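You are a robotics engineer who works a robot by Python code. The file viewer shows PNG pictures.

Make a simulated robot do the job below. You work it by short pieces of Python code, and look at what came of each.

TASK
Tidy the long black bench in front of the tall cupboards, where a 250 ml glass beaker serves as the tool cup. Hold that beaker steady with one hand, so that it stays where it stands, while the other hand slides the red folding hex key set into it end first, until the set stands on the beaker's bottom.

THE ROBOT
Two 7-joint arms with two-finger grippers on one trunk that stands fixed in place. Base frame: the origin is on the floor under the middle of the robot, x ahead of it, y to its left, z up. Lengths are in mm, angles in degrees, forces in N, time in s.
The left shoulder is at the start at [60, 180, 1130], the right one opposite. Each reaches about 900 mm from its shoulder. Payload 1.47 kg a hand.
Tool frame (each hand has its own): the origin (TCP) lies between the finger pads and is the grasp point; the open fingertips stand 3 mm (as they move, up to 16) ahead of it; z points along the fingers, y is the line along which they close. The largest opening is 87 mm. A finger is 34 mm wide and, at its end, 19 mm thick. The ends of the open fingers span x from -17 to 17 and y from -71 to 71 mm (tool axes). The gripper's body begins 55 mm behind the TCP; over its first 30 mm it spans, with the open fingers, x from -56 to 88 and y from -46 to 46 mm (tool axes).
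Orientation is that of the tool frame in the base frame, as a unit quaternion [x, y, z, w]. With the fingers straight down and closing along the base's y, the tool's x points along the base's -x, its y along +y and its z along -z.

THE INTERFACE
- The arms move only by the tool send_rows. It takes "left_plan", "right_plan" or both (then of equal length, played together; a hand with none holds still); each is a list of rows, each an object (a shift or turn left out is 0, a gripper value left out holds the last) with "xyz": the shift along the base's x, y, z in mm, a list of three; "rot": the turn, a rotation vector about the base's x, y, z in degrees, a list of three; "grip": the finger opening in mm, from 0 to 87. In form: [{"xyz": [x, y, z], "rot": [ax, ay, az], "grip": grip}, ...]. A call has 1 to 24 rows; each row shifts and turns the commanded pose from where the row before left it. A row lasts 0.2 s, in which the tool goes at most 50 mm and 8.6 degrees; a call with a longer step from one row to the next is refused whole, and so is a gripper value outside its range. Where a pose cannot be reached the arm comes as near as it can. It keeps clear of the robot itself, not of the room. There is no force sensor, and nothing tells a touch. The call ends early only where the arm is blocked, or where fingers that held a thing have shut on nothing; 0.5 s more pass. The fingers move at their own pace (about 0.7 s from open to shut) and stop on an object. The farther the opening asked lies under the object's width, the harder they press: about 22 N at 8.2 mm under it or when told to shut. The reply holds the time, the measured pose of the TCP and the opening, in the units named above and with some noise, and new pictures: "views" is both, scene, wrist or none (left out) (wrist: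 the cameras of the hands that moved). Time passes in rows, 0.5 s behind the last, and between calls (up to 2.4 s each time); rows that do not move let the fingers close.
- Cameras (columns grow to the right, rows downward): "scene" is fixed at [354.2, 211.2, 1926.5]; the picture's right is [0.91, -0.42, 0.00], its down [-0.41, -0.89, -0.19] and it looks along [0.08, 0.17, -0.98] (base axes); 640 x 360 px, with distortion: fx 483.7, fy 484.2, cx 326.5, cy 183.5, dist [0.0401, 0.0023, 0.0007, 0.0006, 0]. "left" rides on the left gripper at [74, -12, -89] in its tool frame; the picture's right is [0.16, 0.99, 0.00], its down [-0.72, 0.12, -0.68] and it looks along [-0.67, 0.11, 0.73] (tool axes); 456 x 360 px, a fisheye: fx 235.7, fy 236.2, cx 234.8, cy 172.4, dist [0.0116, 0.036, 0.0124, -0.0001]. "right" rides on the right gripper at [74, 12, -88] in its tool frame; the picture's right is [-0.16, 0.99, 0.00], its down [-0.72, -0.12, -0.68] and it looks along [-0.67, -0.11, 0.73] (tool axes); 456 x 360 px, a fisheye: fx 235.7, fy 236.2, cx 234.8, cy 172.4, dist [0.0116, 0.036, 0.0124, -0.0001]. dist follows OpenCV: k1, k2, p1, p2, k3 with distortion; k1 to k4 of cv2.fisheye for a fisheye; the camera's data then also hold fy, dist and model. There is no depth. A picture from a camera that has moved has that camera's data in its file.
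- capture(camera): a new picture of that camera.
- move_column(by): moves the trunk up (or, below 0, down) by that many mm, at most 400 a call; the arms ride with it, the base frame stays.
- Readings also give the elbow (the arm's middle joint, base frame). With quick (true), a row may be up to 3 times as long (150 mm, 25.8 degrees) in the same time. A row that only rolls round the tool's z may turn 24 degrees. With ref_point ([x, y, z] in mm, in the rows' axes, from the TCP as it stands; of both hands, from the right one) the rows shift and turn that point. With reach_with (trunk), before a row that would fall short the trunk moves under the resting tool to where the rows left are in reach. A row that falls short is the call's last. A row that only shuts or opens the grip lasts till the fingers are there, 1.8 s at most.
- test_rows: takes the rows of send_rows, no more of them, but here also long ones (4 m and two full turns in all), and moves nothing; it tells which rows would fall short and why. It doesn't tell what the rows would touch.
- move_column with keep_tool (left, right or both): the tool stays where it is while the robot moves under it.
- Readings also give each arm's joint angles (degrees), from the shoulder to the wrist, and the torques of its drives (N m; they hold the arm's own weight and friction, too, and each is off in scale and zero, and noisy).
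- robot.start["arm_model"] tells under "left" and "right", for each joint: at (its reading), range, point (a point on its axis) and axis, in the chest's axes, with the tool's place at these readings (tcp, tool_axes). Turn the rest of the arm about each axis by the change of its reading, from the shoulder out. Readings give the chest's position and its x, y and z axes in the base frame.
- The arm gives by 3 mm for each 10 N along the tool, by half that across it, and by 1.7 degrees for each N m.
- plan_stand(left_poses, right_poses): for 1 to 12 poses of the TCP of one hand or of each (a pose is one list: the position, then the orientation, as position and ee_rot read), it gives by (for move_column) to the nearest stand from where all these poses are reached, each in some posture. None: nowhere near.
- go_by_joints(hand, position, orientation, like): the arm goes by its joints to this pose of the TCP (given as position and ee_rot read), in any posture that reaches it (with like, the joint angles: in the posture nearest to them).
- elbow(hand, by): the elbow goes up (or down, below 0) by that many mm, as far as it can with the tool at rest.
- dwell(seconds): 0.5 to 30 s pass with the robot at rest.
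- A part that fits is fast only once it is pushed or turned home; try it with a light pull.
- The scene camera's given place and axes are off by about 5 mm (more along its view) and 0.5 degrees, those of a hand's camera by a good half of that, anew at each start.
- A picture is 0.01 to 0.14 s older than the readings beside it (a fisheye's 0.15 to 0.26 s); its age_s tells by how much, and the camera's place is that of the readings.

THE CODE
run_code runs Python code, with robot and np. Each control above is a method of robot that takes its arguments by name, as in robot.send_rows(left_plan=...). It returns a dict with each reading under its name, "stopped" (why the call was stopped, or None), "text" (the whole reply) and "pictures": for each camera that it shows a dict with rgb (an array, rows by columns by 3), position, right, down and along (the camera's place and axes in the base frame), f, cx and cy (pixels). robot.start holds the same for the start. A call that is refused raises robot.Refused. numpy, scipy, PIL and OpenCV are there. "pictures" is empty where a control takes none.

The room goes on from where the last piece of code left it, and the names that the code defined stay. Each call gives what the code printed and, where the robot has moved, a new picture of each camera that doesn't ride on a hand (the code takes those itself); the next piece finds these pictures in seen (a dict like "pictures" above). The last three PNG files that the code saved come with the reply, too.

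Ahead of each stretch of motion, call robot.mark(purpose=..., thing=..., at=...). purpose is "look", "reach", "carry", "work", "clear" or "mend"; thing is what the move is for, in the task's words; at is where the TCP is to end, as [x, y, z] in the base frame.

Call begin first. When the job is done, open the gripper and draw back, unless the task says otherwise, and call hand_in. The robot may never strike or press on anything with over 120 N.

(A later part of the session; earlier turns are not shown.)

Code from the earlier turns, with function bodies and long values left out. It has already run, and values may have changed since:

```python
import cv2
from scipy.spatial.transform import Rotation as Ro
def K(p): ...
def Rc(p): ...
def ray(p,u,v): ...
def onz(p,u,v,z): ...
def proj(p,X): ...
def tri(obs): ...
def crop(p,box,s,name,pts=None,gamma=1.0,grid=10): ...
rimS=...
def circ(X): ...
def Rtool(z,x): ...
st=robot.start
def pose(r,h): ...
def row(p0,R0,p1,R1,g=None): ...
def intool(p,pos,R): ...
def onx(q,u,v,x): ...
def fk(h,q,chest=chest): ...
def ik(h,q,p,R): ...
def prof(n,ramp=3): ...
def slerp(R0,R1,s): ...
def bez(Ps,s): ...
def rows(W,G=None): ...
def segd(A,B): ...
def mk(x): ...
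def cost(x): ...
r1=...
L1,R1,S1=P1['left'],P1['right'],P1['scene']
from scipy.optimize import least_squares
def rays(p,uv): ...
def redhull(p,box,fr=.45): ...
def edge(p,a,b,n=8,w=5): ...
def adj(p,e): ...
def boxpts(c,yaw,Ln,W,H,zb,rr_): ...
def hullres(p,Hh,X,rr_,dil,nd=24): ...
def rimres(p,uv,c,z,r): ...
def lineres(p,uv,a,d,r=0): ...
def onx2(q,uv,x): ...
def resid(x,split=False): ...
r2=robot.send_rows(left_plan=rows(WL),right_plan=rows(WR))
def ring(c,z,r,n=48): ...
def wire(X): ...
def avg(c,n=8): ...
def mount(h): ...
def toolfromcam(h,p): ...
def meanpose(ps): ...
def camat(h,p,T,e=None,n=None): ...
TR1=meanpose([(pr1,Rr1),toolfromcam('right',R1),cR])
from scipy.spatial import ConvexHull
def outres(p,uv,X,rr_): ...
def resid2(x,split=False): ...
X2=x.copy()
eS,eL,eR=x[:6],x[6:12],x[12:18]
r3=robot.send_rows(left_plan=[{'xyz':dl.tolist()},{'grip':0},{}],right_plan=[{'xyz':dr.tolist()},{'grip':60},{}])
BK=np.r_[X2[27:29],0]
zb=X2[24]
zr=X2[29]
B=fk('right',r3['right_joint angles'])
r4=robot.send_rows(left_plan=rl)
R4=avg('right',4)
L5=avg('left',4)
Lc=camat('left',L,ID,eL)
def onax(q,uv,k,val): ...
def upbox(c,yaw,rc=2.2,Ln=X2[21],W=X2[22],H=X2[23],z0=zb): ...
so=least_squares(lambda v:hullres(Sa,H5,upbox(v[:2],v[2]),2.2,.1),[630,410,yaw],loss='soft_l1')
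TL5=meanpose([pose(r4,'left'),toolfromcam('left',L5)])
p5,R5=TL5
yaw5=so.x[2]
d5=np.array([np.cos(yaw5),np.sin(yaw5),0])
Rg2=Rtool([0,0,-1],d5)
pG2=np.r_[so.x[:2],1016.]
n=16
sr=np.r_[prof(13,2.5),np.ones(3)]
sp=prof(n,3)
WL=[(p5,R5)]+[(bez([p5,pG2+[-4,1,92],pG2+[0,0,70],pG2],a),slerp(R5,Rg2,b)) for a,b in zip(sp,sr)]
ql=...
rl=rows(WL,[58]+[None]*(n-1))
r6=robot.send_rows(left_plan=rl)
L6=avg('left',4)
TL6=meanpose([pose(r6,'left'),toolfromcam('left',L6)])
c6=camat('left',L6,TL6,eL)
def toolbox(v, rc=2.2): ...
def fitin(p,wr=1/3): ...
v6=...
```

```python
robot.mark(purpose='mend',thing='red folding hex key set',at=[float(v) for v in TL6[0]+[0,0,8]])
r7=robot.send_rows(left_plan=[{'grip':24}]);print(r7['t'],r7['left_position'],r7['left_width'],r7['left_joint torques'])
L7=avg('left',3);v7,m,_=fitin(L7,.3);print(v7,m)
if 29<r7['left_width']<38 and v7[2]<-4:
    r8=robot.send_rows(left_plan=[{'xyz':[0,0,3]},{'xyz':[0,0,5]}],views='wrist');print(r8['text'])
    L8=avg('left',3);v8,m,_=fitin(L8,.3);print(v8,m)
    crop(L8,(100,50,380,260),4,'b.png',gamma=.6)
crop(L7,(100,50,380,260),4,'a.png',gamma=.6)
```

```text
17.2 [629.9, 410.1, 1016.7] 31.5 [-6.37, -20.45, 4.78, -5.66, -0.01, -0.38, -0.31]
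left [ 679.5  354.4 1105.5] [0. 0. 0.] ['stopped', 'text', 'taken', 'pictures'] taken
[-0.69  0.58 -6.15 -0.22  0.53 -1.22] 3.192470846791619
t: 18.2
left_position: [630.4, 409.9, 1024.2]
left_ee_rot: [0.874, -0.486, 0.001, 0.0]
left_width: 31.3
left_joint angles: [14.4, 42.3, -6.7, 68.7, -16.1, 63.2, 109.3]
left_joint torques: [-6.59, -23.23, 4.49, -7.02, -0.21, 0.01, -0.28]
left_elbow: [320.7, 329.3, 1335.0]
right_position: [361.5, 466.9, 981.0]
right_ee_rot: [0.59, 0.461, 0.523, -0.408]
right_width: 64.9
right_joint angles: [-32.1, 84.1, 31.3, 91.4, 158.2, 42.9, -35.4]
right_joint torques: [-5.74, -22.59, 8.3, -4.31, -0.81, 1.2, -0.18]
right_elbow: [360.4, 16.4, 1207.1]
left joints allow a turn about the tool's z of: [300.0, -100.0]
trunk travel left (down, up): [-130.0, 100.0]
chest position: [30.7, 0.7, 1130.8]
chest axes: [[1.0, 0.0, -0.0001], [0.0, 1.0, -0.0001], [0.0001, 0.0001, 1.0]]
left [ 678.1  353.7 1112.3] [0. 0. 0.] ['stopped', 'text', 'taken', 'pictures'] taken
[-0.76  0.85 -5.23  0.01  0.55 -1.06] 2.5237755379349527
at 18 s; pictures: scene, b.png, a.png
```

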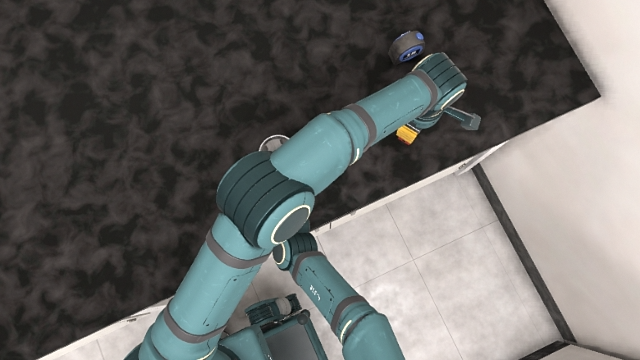

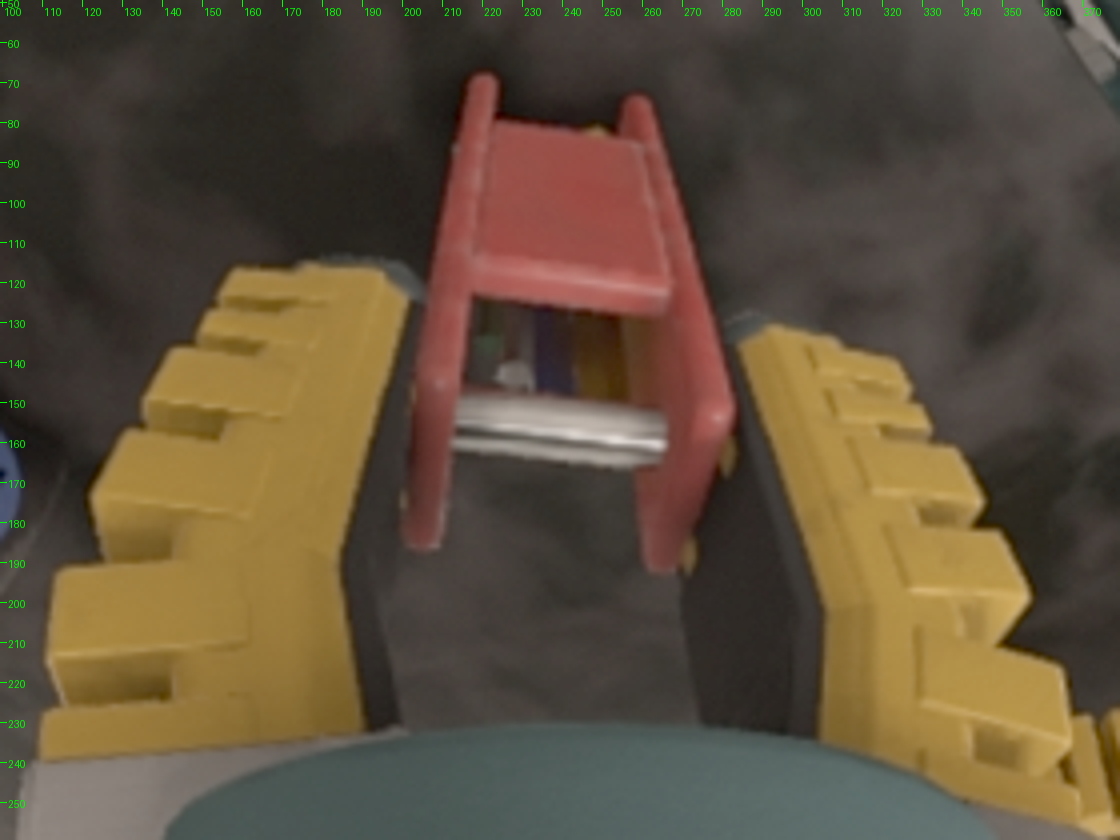

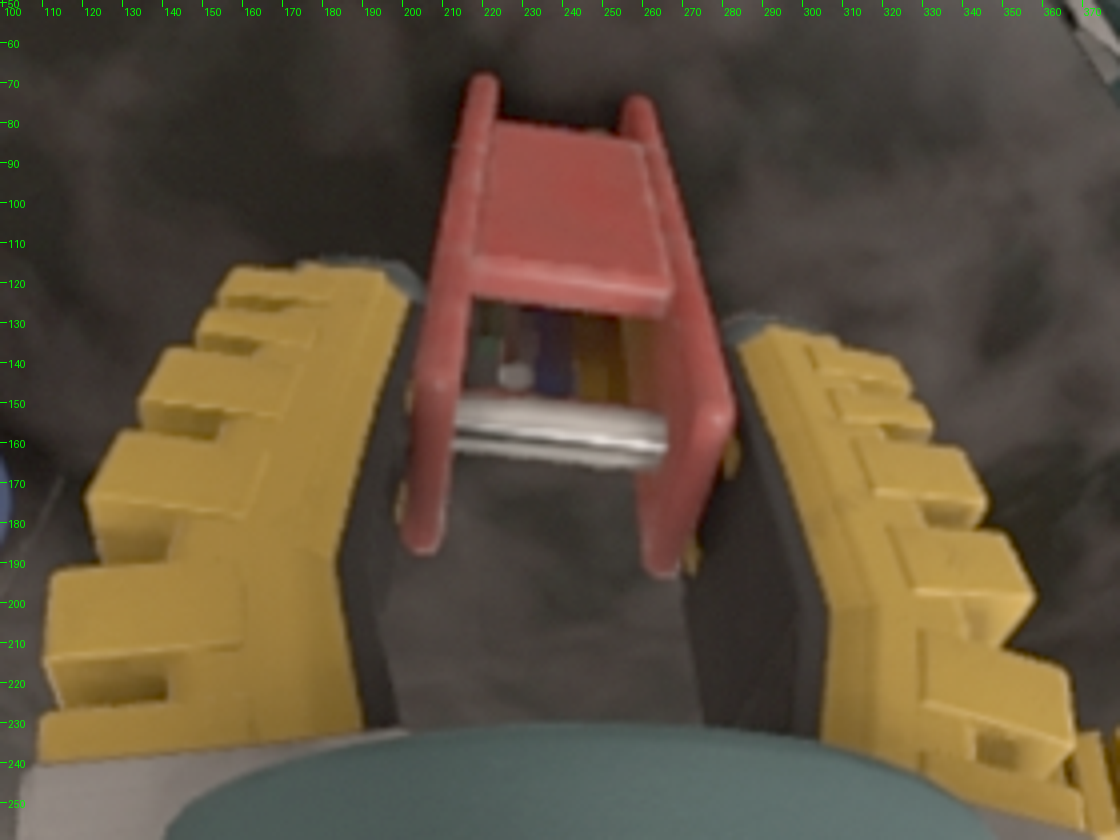

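```python
def shift(a,b,box=(214,108,266,172)):
    A=a['rgb'].astype(np.float32).mean(2);Bb=b['rgb'].astype(np.float32).mean(2)
    T=A[box[1]:box[3],box[0]:box[2]].copy();w=np.array([[1,0,box[0]],[0,1,box[1]]],np.float32)
    cc,w=cv2.findTransformECC(T,Bb,w,cv2.MOTION_TRANSLATION);return (w[:,2]-box[:2]).round(2),round(cc,3)
L9=avg('left',3);v9,m,_=fitin(L9,.3);print(v9,m,shift(L7,L8),shift(L8,L9),shift(r8['pictures']['left'],L9))
TL9=meanpose([pose(r8,'left'),toolfromcam('left',L8),toolfromcam('left',L9)]);p9,R9=TL9
azi=-66;Ri=Rtool([0,0,-1],[np.cos(np.radians(azi)),np.sin(np.radians(azi)),0])
pH=BK+[0,0,zr+1+15+99.5]-Ri.apply([v9[0],v9[1],0])
n=15;sp=prof(n,4.5)
WL=[(p9,R9)]+[(bez([p9,p9+[-45,12,85],pH+[125,-12,22],pH],s),slerp(R9,Ri,s)) for s in sp]
ql=r8['left_joint angles']
for w in WL:
    ql=ik('left',ql,*w);A=fk('left',ql)
    print(w[0].round(),ql.round(),A[2][3].round(),round(segd(list(A[2][1:])+[A[0]],list(B[2][1:])+[B[0]])))
rl=rows(WL);print(robot.test_rows(left_plan=rl+[{'xyz':[0,0,-106]}])['text'])
```

```text
left [ 678.1  353.7 1112.3] [0. 0. 0.] ['stopped', 'text', 'taken', 'pictures'] taken
[-1.08  0.94 -5.04  0.12  0.71 -0.96] 2.746462884808309 (array([ 0.07, -0.38]), 0.994) (array([-0.02, -0.01]), 1.0) (array([-0.03, -0.01]), 1.0)
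[ 630.  410. 1024.] [ 14.  42.  -7.  69. -16.  63. 109.] [ 323.  332. 1336.] 231
[ 628.  411. 1028.] [ 14.  42.  -7.  70. -16.  63. 109.] [ 321.  332. 1339.] 232
[ 623.  412. 1036.] [ 14.  40.  -7.  70. -16.  64. 109.] [ 315.  332. 1345.] 237
[ 614.  414. 1049.] [ 14.  38.  -7.  72. -16.  64. 108.] [ 306.  333. 1355.] 243
[ 601.  418. 1065.] [ 14.  35.  -7.  74. -17.  65. 107.] [ 292.  335. 1368.] 252
[ 582.  424. 1082.] [ 15.  31.  -7.  78. -17.  65. 106.] [ 274.  337. 1383.] 246
[ 562.  429. 1096.] [ 15.  28.  -7.  81. -17.  65. 104.] [ 255.  338. 1397.] 233
[ 539.  435. 1108.] [ 16.  24.  -7.  85. -17.  65. 103.] [ 234.  340. 1411.] 220
[ 514.  442. 1117.] [ 17.  20.  -7.  89. -18.  64. 101.] [ 212.  340. 1423.] 206
[ 488.  448. 1124.] [ 18.  16.  -7.  93. -18.  64.  99.] [ 189.  340. 1434.] 191
[ 459.  453. 1128.] [ 19.  12.  -8.  97. -18.  63.  97.] [ 166.  339. 1443.] 176
[ 429.  459. 1128.] [ 20.   8.  -9. 102. -19.  61.  94.] [ 142.  336. 1452.] 162
[ 402.  463. 1127.] [ 21.   5. -10. 106. -19.  60.  92.] [ 122.  333. 1457.] 151
[ 383.  465. 1125.] [ 22.   3. -10. 109. -19.  59.  90.] [ 108.  330. 1461.] 145
[ 370.  466. 1123.] [ 23.   1. -11. 111. -19.  58.  89.] [  99.  327. 1463.] 142
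[ 364.  467. 1122.] [ 23.   1. -11. 112. -19.  58.  89.] [  96.  326. 1464.] 141
max step 30.8 0.71
every row is in reach
at 18 s; pictures: scene
```

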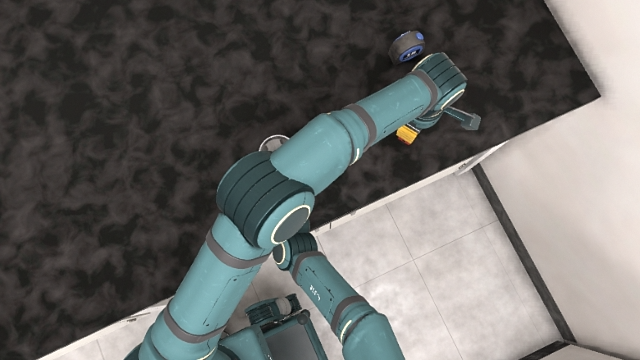

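```python
robot.mark(purpose='carry',thing='red folding hex key set',at=[float(v) for v in pH])
r10=robot.send_rows(left_plan=rl);print(r10['text'])
L10=avg('left',3);R10=avg('right',3)
print(shift(L9,L10));v10,m,_=fitin(L10,.3);print(v10,m)
TL10=meanpose([pose(r10,'left'),toolfromcam('left',L10)]);TR10=meanpose([pose(r10,'right'),pose(r8,'right'),pose(r6,'right'),toolfromcam('right',R10),toolfromcam('right',R4)])
Xw=TL10[1].apply(toolbox(v10,0))+TL10[0];print(TL10[0],'bottom',Xw[1::2].mean(0))
cl=camat('left',L10,TL10,eL);cr=camat('right',R10,TR10,eR)
crop(L10,(60,0,420,260),3,'a.png',gamma=.6,pts=proj(cl,ring(BK,zr,X2[30])))
crop(R10,(70,0,410,250),4,'b.png',gamma=.7,pts=np.r_[proj(cr,ring(BK,zr,X2[30])),proj(cr,wire(Xw))])
```

```text
t: 21.6
left_position: [365.2, 466.4, 1122.6]
left_ee_rot: [0.84, -0.542, 0.0, 0.0]
left_width: 31.3
left_joint angles: [23.7, 0.9, -10.5, 111.4, -19.4, 57.7, 89.1]
left_joint torques: [-1.88, -12.02, 5.06, -6.71, -0.16, 0.05, -0.3]
left_elbow: [96.1, 326.8, 1465.0]
right_position: [361.4, 466.8, 981.0]
right_ee_rot: [0.59, 0.461, 0.523, -0.408]
right_width: 64.9
right_joint angles: [-32.1, 84.1, 31.3, 91.4, 158.2, 42.9, -35.5]
right_joint torques: [-5.66, -22.9, 8.24, -3.87, -0.6, 1.06, -0.15]
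right_elbow: [360.4, 16.4, 1207.1]
left joints allow a turn about the tool's z of: [260.0, -80.0]
trunk travel left (down, up): [-130.0, 100.0]
chest position: [30.6, 0.7, 1130.9]
chest axes: [[1.0, 0.0, 0.0], [0.0, 1.0, -0.0001], [0.0, 0.0001, 1.0]]
left [ 407.3  404.8 1209.2] [0. 0. 0.] ['stopped', 'text', 'taken', 'pictures'] taken
right [ 355.8  387.6 1063.8] [0. 0. 0.] ['stopped', 'text', 'taken', 'pictures'] taken
(array([-0.34,  0.43]), 0.972)
[-0.54  0.77 -5.47 -0.17  0.34 -1.4 ] 3.0274439564770677
[ 365.53  466.76 1121.67] bottom [ 364.54  466.24 1022.68]
at 22 s; pictures: scene, a.png, b.png
```

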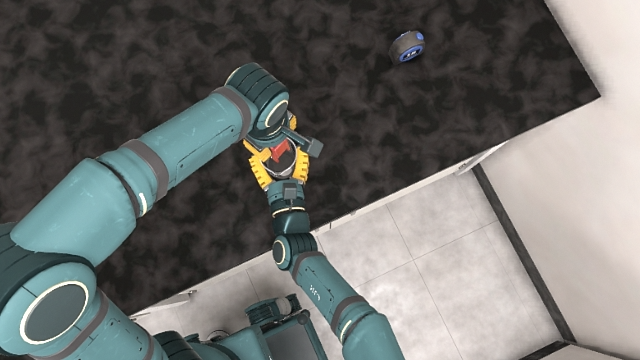

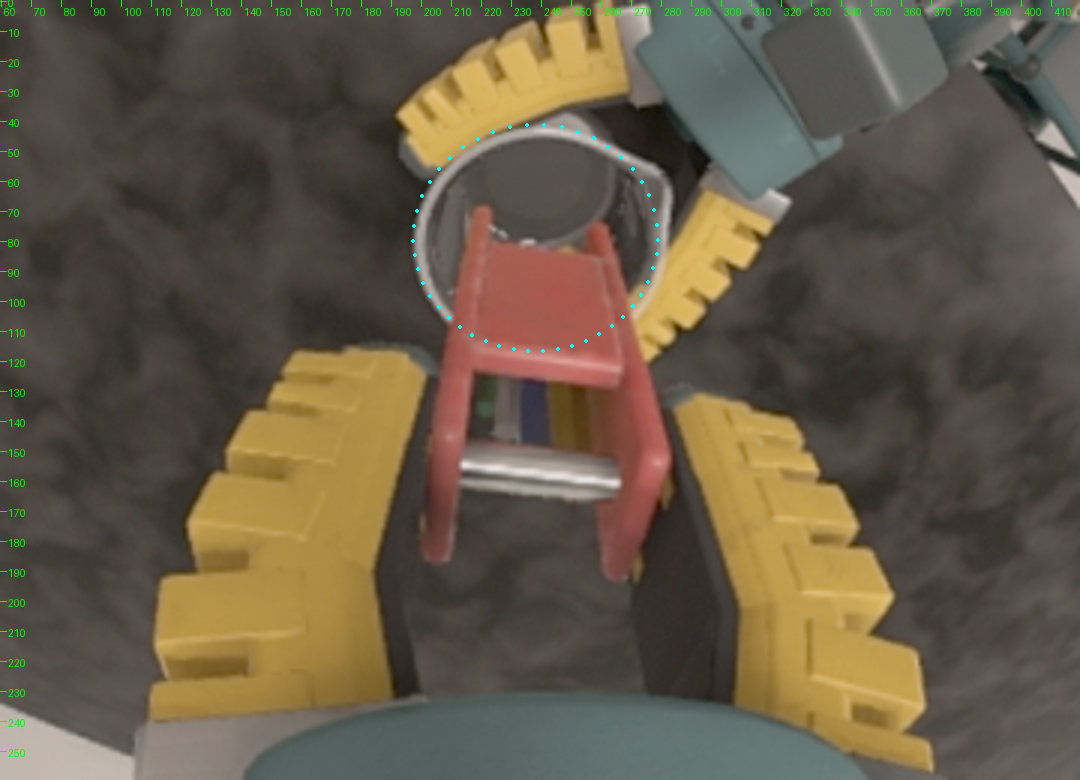

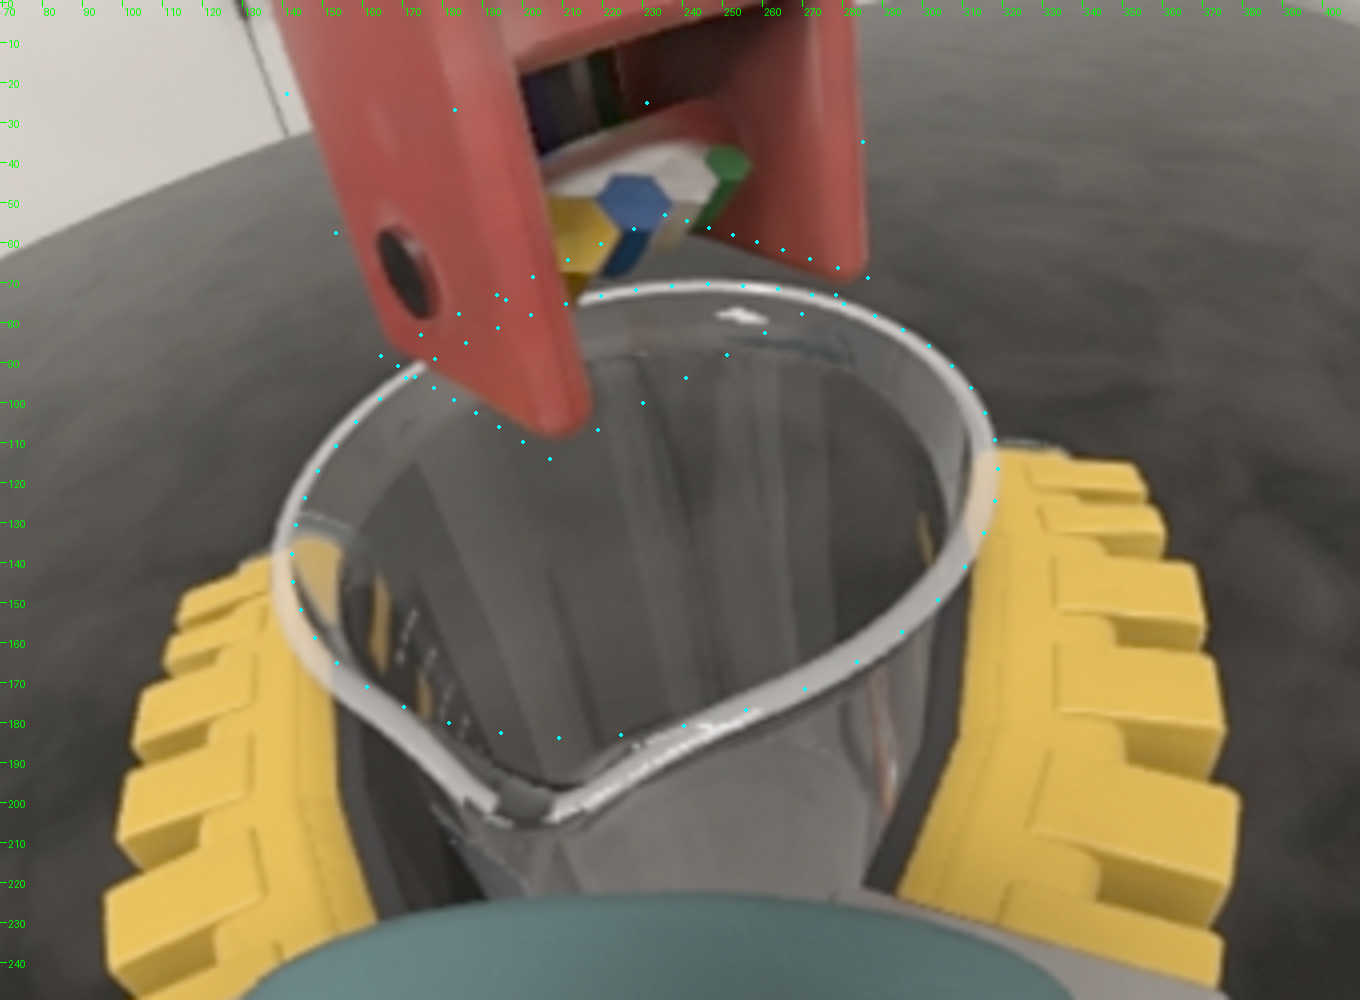

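```python
p10=np.r_[TL10[0][:2],1122.1];Ri10=TL10[1]
pE=np.array([362.8,467.4,1019.0])
steps=np.array([4,10,15,17,17,14,10,7,4,2.6,1.5,1.0]);ss=np.cumsum(steps)/steps.sum()
WL=[(p10,Ri10)]+[(np.r_[p10[:2]+(pE-p10)[:2]*min(1,2.5*s),p10[2]+(pE[2]-p10[2])*s],Ri10) for s in ss]
rl=rows(WL);t=robot.test_rows(left_plan=rl);print(t['text'])
if 'every row is in reach' in t['text']:
    robot.mark(purpose='carry',thing='red folding hex key set',at=[float(v) for v in pE])
    r11=robot.send_rows(left_plan=rl);print(r11['text'])
    L11=avg('left',3);R11=avg('right',3)
    print(shift(L10,L11))
    TL11=meanpose([pose(r11,'left'),toolfromcam('left',L11)]);print(TL11[0])
    crop(L11,(60,0,420,260),3,'a.png',gamma=.6)
    crop(R11,(70,0,410,250),4,'b.png',gamma=.7)
```

```text
max step 17.0 0.0
every row is in reach
t: 24.1
left_position: [362.3, 468.2, 1024.7]
left_ee_rot: [0.84, -0.542, -0.001, -0.001]
left_width: 31.3
left_joint angles: [26.4, 9.7, -13.4, 117.8, -20.2, 41.3, 88.9]
left_joint torques: [-1.49, -9.27, 3.4, -2.84, -0.22, -0.32, -0.29]
left_elbow: [144.1, 348.8, 1444.5]
right_position: [361.5, 466.7, 980.9]
right_ee_rot: [0.59, 0.461, 0.523, -0.408]
right_width: 64.9
right_joint angles: [-32.1, 84.2, 31.3, 91.3, 158.2, 42.8, -35.4]
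right_joint torques: [-5.92, -22.56, 8.87, -4.07, -1.07, 1.24, -0.19]
right_elbow: [360.4, 16.4, 1207.1]
left joints allow a turn about the tool's z of: [270.0, -90.0]
trunk travel left (down, up): [-130.0, 100.0]
chest position: [30.3, 0.3, 1131.0]
chest axes: [[1.0, 0.0, 0.0003], [0.0, 1.0, 0.0003], [-0.0003, -0.0003, 1.0]]
left [ 403.5  405.9 1112.4] [0. 0. 0.] ['stopped', 'text', 'taken', 'pictures'] taken
right [ 356.   387.5 1063.7] [0. 0. 0.] ['stopped', 'text', 'taken', 'pictures'] taken
(array([0.5 , 0.35]), 0.97)
[ 362.2   468.35 1024.41]
at 24 s; pictures: scene, a.png, b.png
```

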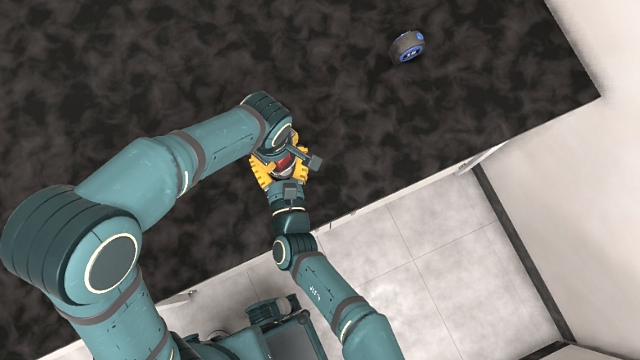

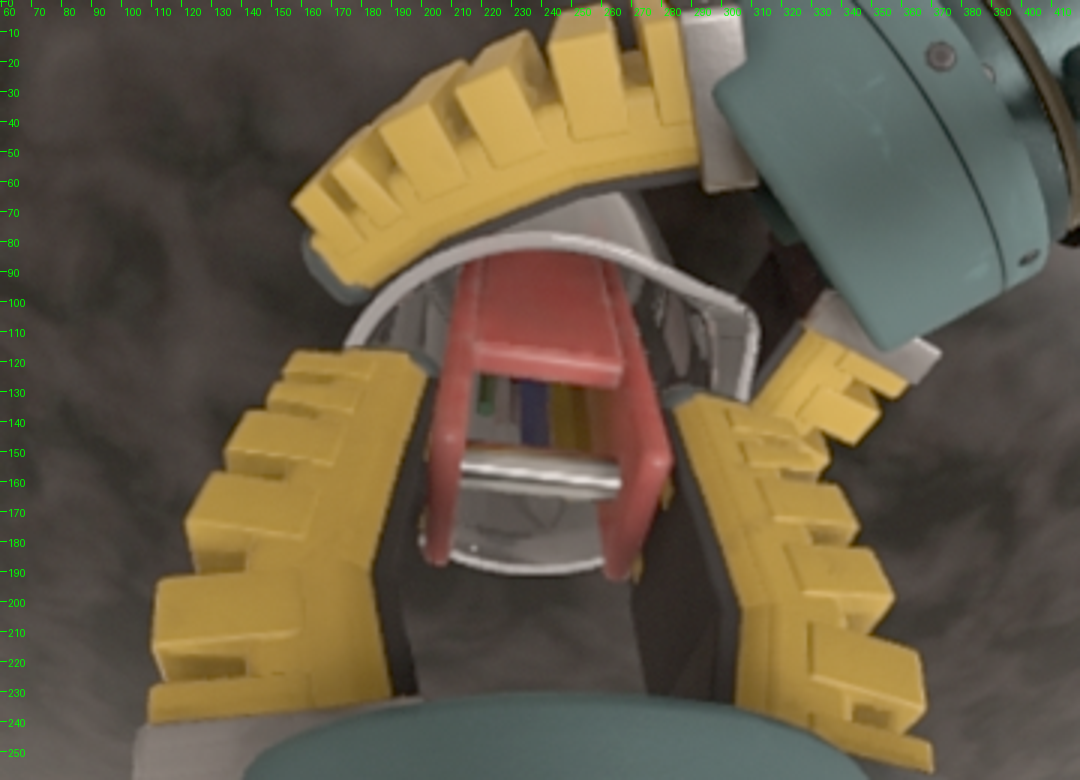

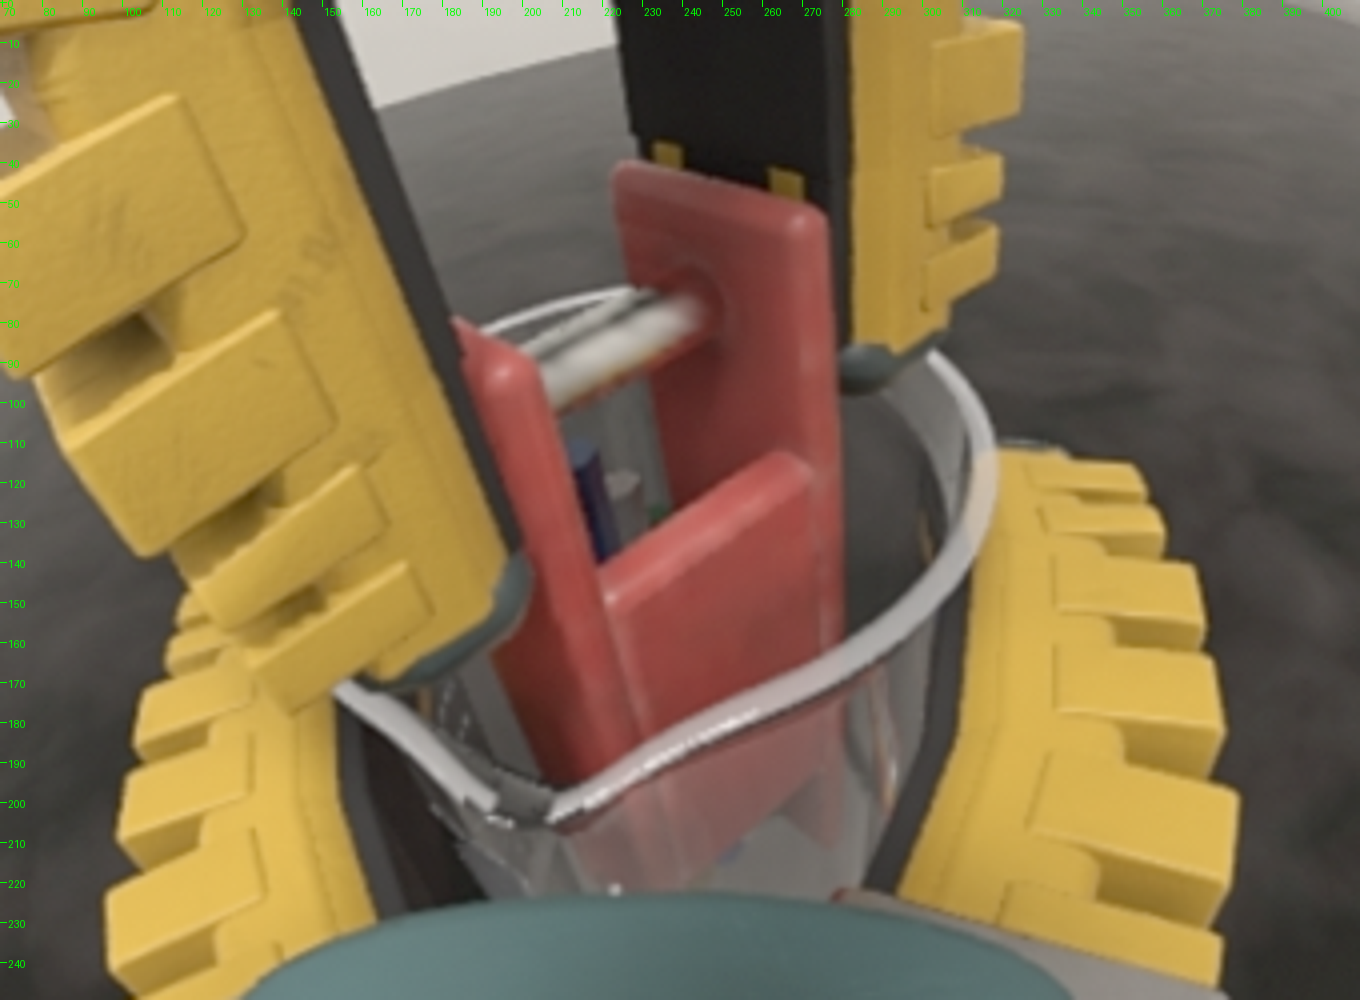

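```python
print(r11['stopped'])
def gt(q):
    tp,tR,pts,ax=fk('left',q);Z=np.array([0,0,1.]);cols=[]
    for p,k in ((pts[3],3),(pts[4],4),(pts[5],5),(tp,7)):
        cols.append([ax[i]@np.cross(p-pts[i],Z)/1000 if i<k else 0 for i in range(7)])
    return np.array(cols).T
data=[(st,0),(r1,0),(r2,0),(r4,0),(r6,0),(r8,1),(r10,1)]
def feat(r,l): G=gt(r['left_joint angles']);return np.c_[G,G[:,3]*l,np.eye(7)]
A=np.vstack([feat(r,l) for r,l in data]);b=np.concatenate([r['left_joint torques'] for r,l in data])
w=np.linalg.lstsq(A,b,rcond=None)[0];print(w,np.std(A@w-b))
def force(r,l=0):
    e=np.array(r['left_joint torques'])-feat(r,l)@w;g=gt(r['left_joint angles'])[:,3];return e.round(2),round(-(e@g)/(g@g),1)
for nme,r_ in (('r2',r2),('r3',r3),('r6',r6),('r7',r7),('r8',r8),('r10',r10),('r11',r11)): print(nme,force(r_))
cl=camat('left',L11,TL11,eL);cr=camat('right',R11,TR10,eR)
crt=intool(cr,*TL11)
print('near rib',onax(crt,(142,177.5),0,17),'near yellow tip',onax(crt,(168,169),0,16),onax(crt,(192,153),0,16),'nose',[onax(crt,p,0,13) for p in [(162,171),(172,172),(185,166),(198,156)]])
print('far rib',onax(crt,(319,66.5),0,17),'nose',[onax(crt,p,0,13) for p in [(285,97.5),(297,90),(306,83)]],'rim in left tool',TL11[1].inv().apply(np.r_[BK[:2],zr]-TL11[0]))
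Xw=TL11[1].apply(toolbox(v10,0))+TL11[0]
crop(R11,(130,120,320,235),7,'a.png',gamma=.7)
crop(R11,(200,20,340,130),8,'b.png',gamma=.7)
crop(R1,(200,115,290,185),12,'c.png',gamma=1,pts=np.r_[proj(camat('right',R1,TR1,eR),ring(BK,zb+2,31,24)),proj(camat('right',R1,TR1,eR),ring(BK,zb+2,20,24))])
```

```text
None
[ 65.89 -47.43  29.02   8.26   2.57   1.04  -0.34   2.16   0.04  -0.25  -0.07  -0.3 ] 0.17980497706699328
r2 (array([ 0.32, -0.46, -0.15,  0.21,  0.01, -0.06, -0.03]), np.float64(-0.3))
r3 (array([ 1.15,  1.51,  0.08,  0.85,  0.09, -0.29, -0.08]), np.float64(2.8))
r6 (array([ 0.25,  0.02, -0.03,  0.22,  0.08, -0.06, -0.02]), np.float64(0.3))
r7 (array([-0.19,  1.49,  0.35,  0.46,  0.24, -0.3 , -0.01]), np.float64(2.0))
r8 (array([-0.43, -1.36,  0.05, -0.85,  0.03,  0.09,  0.02]), np.float64(-2.4))
r10 (array([-0.32, -0.88,  0.41, -1.04,  0.09,  0.12, -0.  ]), np.float64(-2.9))
r11 (array([ 0.52,  3.59, -0.69,  1.47,  0.03, -0.24,  0.01]), np.float64(8.3))
near rib [17.  41.7  8.5] near yellow tip [16.  33.6 12.6] [16.  24.4 12.7] nose [array([13. , 35.2, 14.6]), array([13. , 32.5, 17.6]), array([13. , 27.5, 18.7]), array([13. , 21.9, 18.3])]
far rib [ 17.  -40.7   7.9] nose [array([ 13. , -22.5,  17.2]), array([ 13. , -30.5,  17.2]), array([ 13. , -37. ,  16.3])] rim in left tool [ 1.16 -0.54 17.81]
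at 24 s; pictures: a.png, b.png, c.png
```

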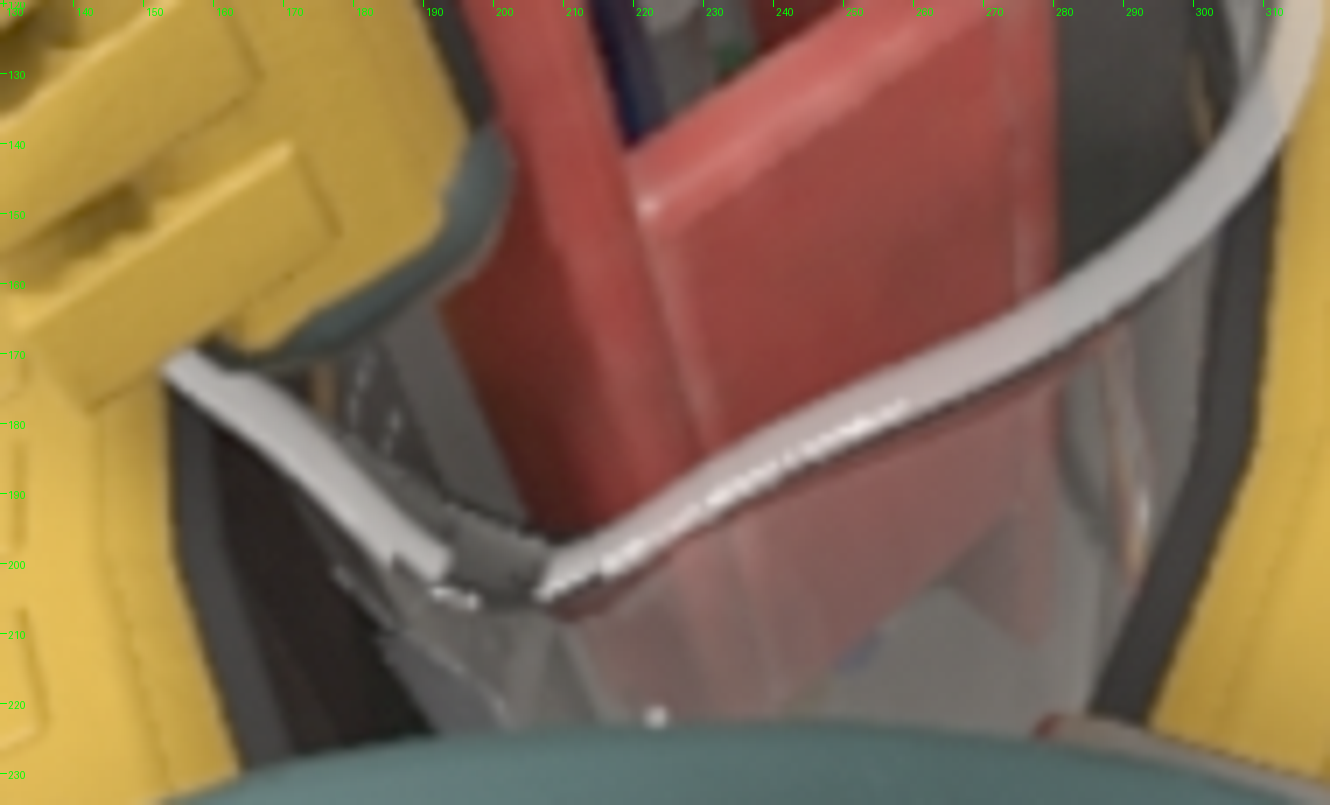

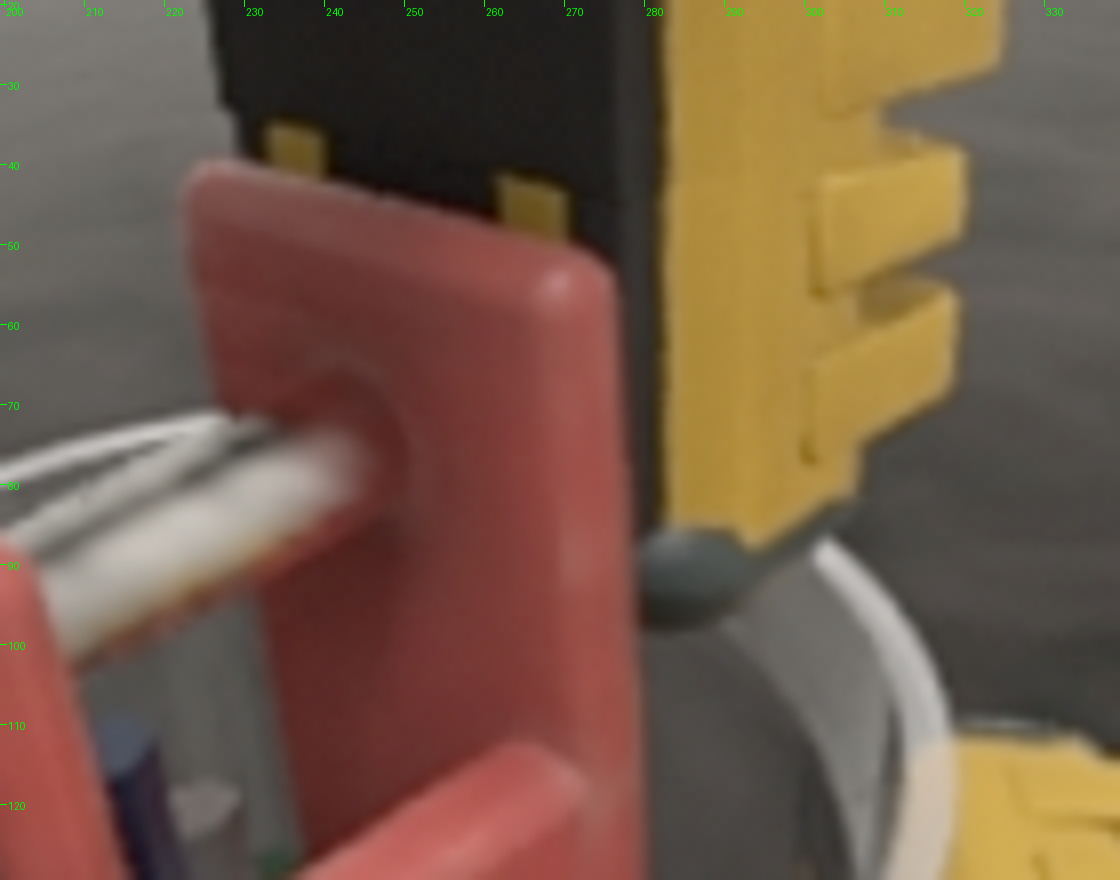

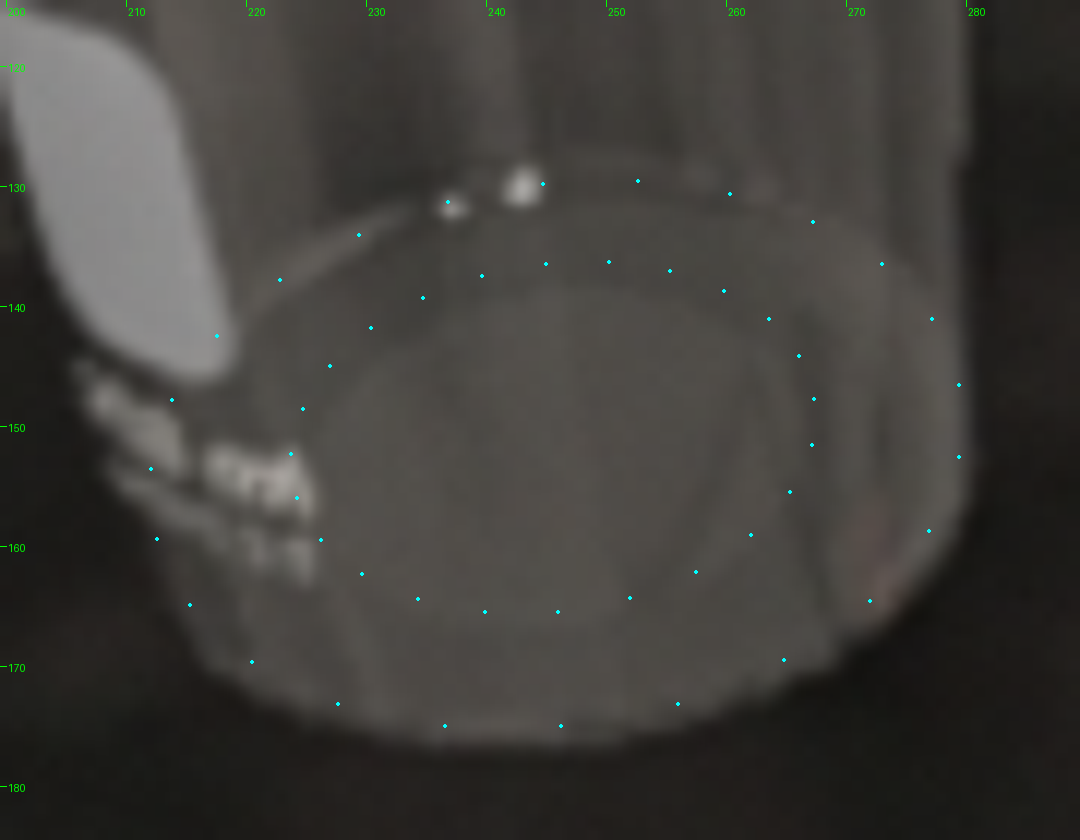

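```python
robot.mark(purpose='carry',thing='red folding hex key set',at=[362.5,468.0,1025.0])
r12=robot.send_rows(left_plan=[{'xyz':[0,0,3.5],'grip':30}]);print(r12['t'],r12['left_position'],r12['left_width'],force(r12),r12['right_width'])
L12=avg('left',3);R12=avg('right',3)
print(shift(L11,L12),shift(R11,R12,(215,35,280,150)),shift(R11,R12,(286,20,325,80)))
crop(L12,(60,0,420,260),3,'a.png',gamma=.6)
crop(R12,(70,0,410,250),4,'b.png',gamma=.7)
```

```text
25.1 [362.2, 467.9, 1025.0] 37.5 (array([-0.35,  0.76, -0.07, -0.14,  0.08,  0.09, -0.02]), np.float64(1.0)) 64.9
left [ 402.8  405.6 1113.3] [0. 0. 0.] ['stopped', 'text', 'taken', 'pictures'] taken
right [ 355.9  387.4 1063.8] [0. 0. 0.] ['stopped', 'text', 'taken', 'pictures'] taken
(array([-1.08, -2.13]), 0.969) (array([-0.97,  4.7 ]), 0.906) (array([ 4.37, -3.78]), 0.943)
at 25 s; pictures: scene, a.png, b.png
```

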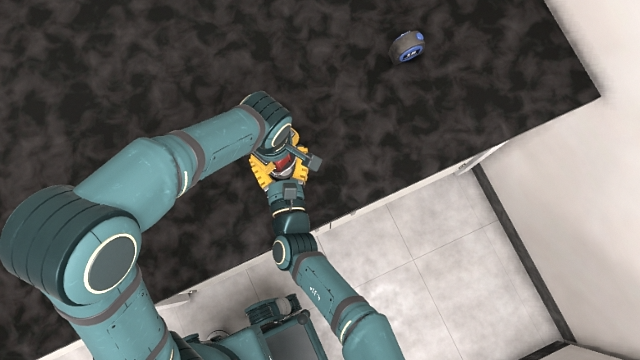

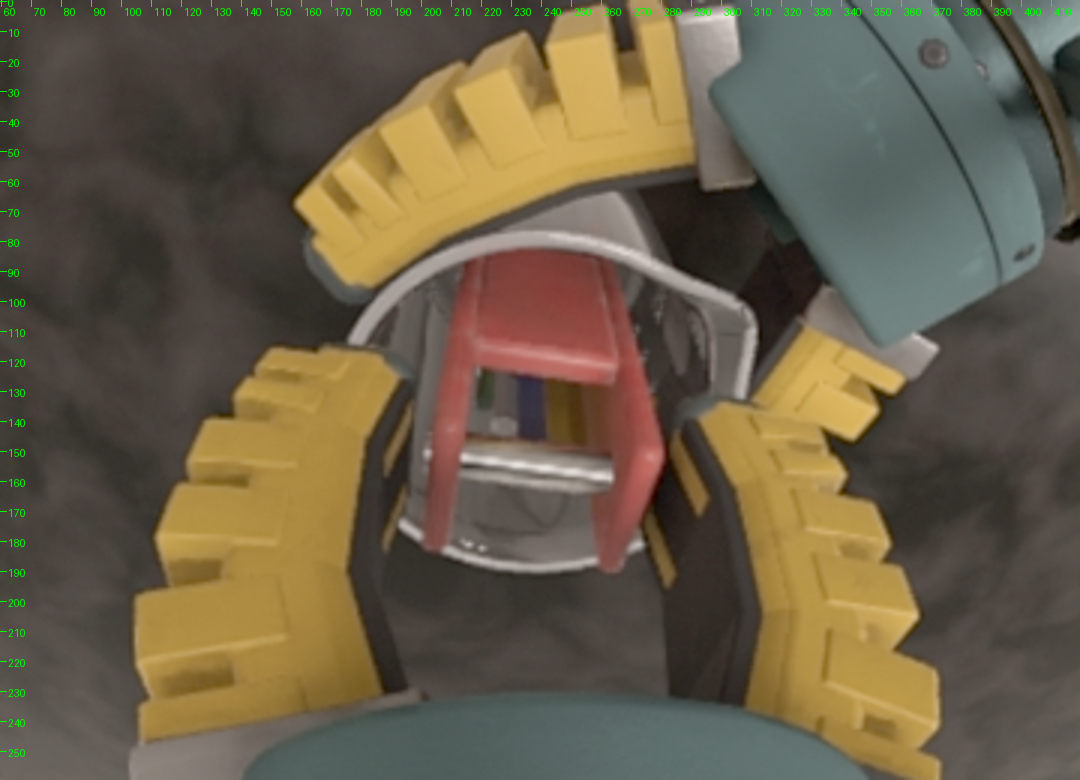

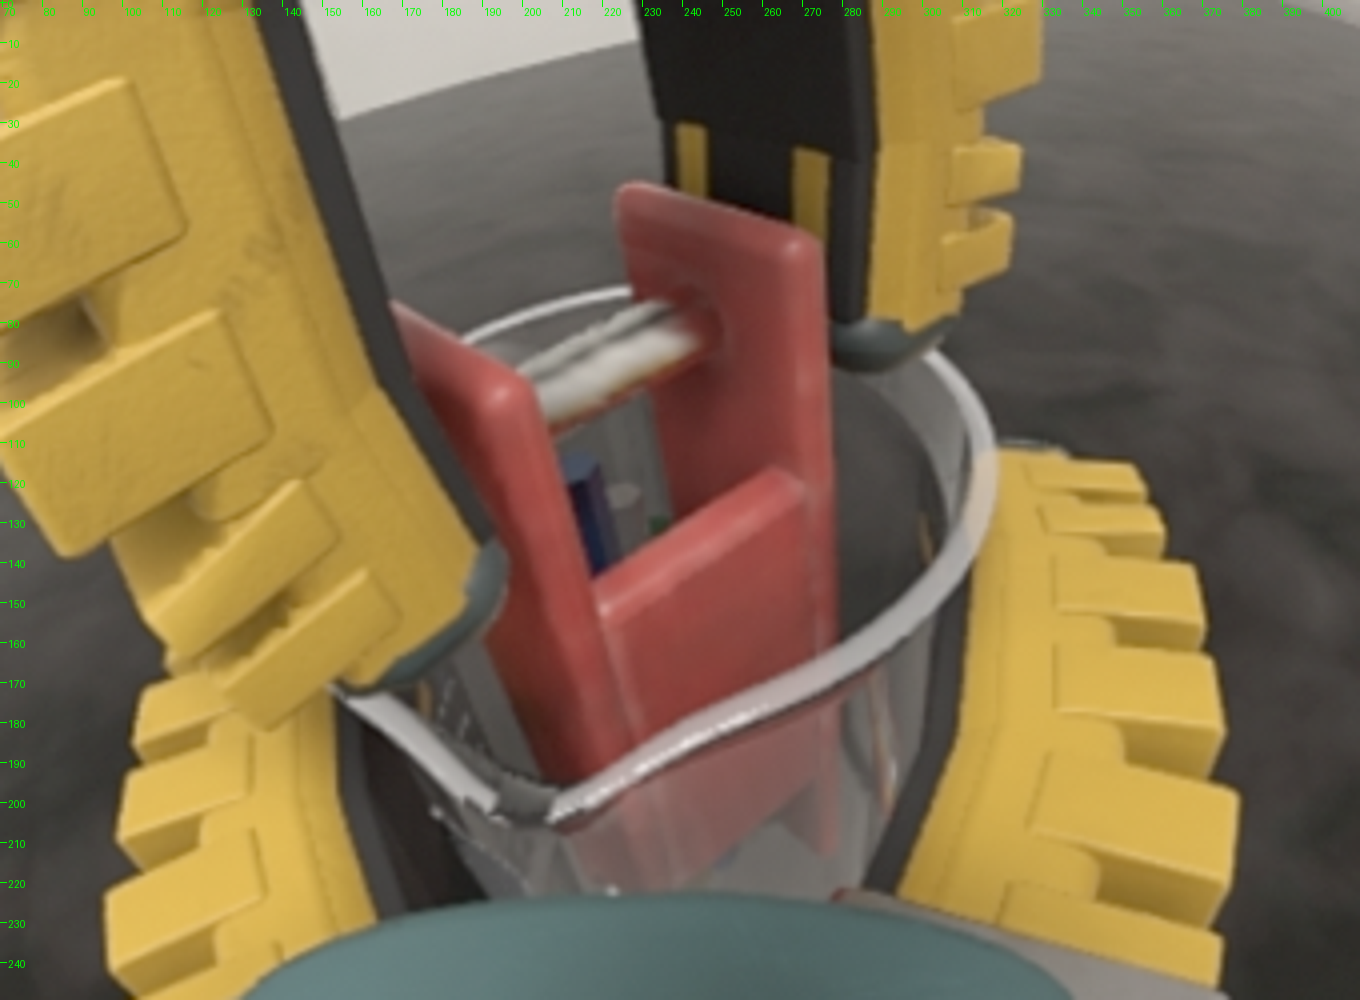

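```python
p12,R12_=pose(r12,'left');pU=np.array([385.,530,1170])
n=8;ss=prof(n,3);a0=p12+[0,0,3]
WL=[(a0,R12_)]+[(bez([a0,a0+[0,0,55],a0+[0,5,115],pU],s),R12_) for s in ss]
rl=[{'xyz':[0,0,.5],'grip':48},{'xyz':[0,0,1]},{'xyz':[0,0,1.5]}]+rows(WL)
t=robot.test_rows(left_plan=rl);print(t['text'])
robot.mark(purpose='clear',thing='red folding hex key set',at=pU.tolist())
r13=robot.send_rows(left_plan=rl);print(r13['text'])
L13=avg('left',3);R13=avg('right',3);S13=avg('scene',3)
print(shift(R12,R13,(225,110,275,160)))
cr=camat('right',R13,TR10,eR)
Hh=redhull(R13,(140,20,320,130));Hh=Hh[Hh[:,1]<125];Hh=Hh[ConvexHull(Hh).vertices]
so2=least_squares(lambda v:outres(cr,Hh,upbox(v[:2],v[2],z0=v[3]),2.2),[362,467,np.radians(-66),922],loss='soft_l1');print(so2.x,np.abs(so2.fun).max(),'bench',zb)
crop(R13,(70,0,410,250),4,'b.png',gamma=.7,pts=proj(cr,wire(upbox(so2.x[:2],so2.x[2],0,z0=so2.x[3]))))
crop(S13,(225,100,345,220),8,'c.png',gamma=.7,pts=rimS)
```

```text
max step 30.1 0.0
every row is in reach
t: 28.1
left_position: [385.4, 529.7, 1169.8]
left_ee_rot: [0.839, -0.543, 0.0, 0.001]
left_width: 49.3
left_joint angles: [25.3, 5.7, -13.4, 94.6, -15.6, 67.8, 80.1]
left_joint torques: [-2.2, -14.08, 4.56, -6.0, -0.28, -0.13, -0.25]
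left_elbow: [122.1, 340.8, 1452.7]
right_position: [361.4, 466.7, 980.9]
right_ee_rot: [0.59, 0.46, 0.524, -0.408]
right_width: 64.9
right_joint angles: [-32.1, 84.1, 31.3, 91.4, 158.2, 42.9, -35.5]
right_joint torques: [-5.65, -22.7, 8.83, -4.66, -0.91, 1.22, -0.15]
right_elbow: [360.4, 16.4, 1207.1]
left joints allow a turn about the tool's z of: [250.0, -90.0]
trunk travel left (down, up): [-130.0, 100.0]
chest position: [30.6, 0.6, 1130.9]
chest axes: [[1.0, 0.0, -0.0001], [0.0, 1.0, 0.0], [0.0001, 0.0, 1.0]]
left [ 425.4  468.1 1256.8] [0. 0. 0.] ['stopped', 'text', 'taken', 'pictures'] taken
right [ 355.8  387.5 1063.7] [0. 0. 0.] ['stopped', 'text', 'taken', 'pictures'] taken
scene [ 354.2  211.2 1926.5] [0. 0. 0.] ['stopped', 'text', 'taken', 'pictures'] taken
(array([-0.63,  0.17]), 0.981)
[361.58 468.26  -1.14 923.14] 0.32051455332823076 bench 918.6482163072684
at 28 s; pictures: scene, b.png, c.png
```

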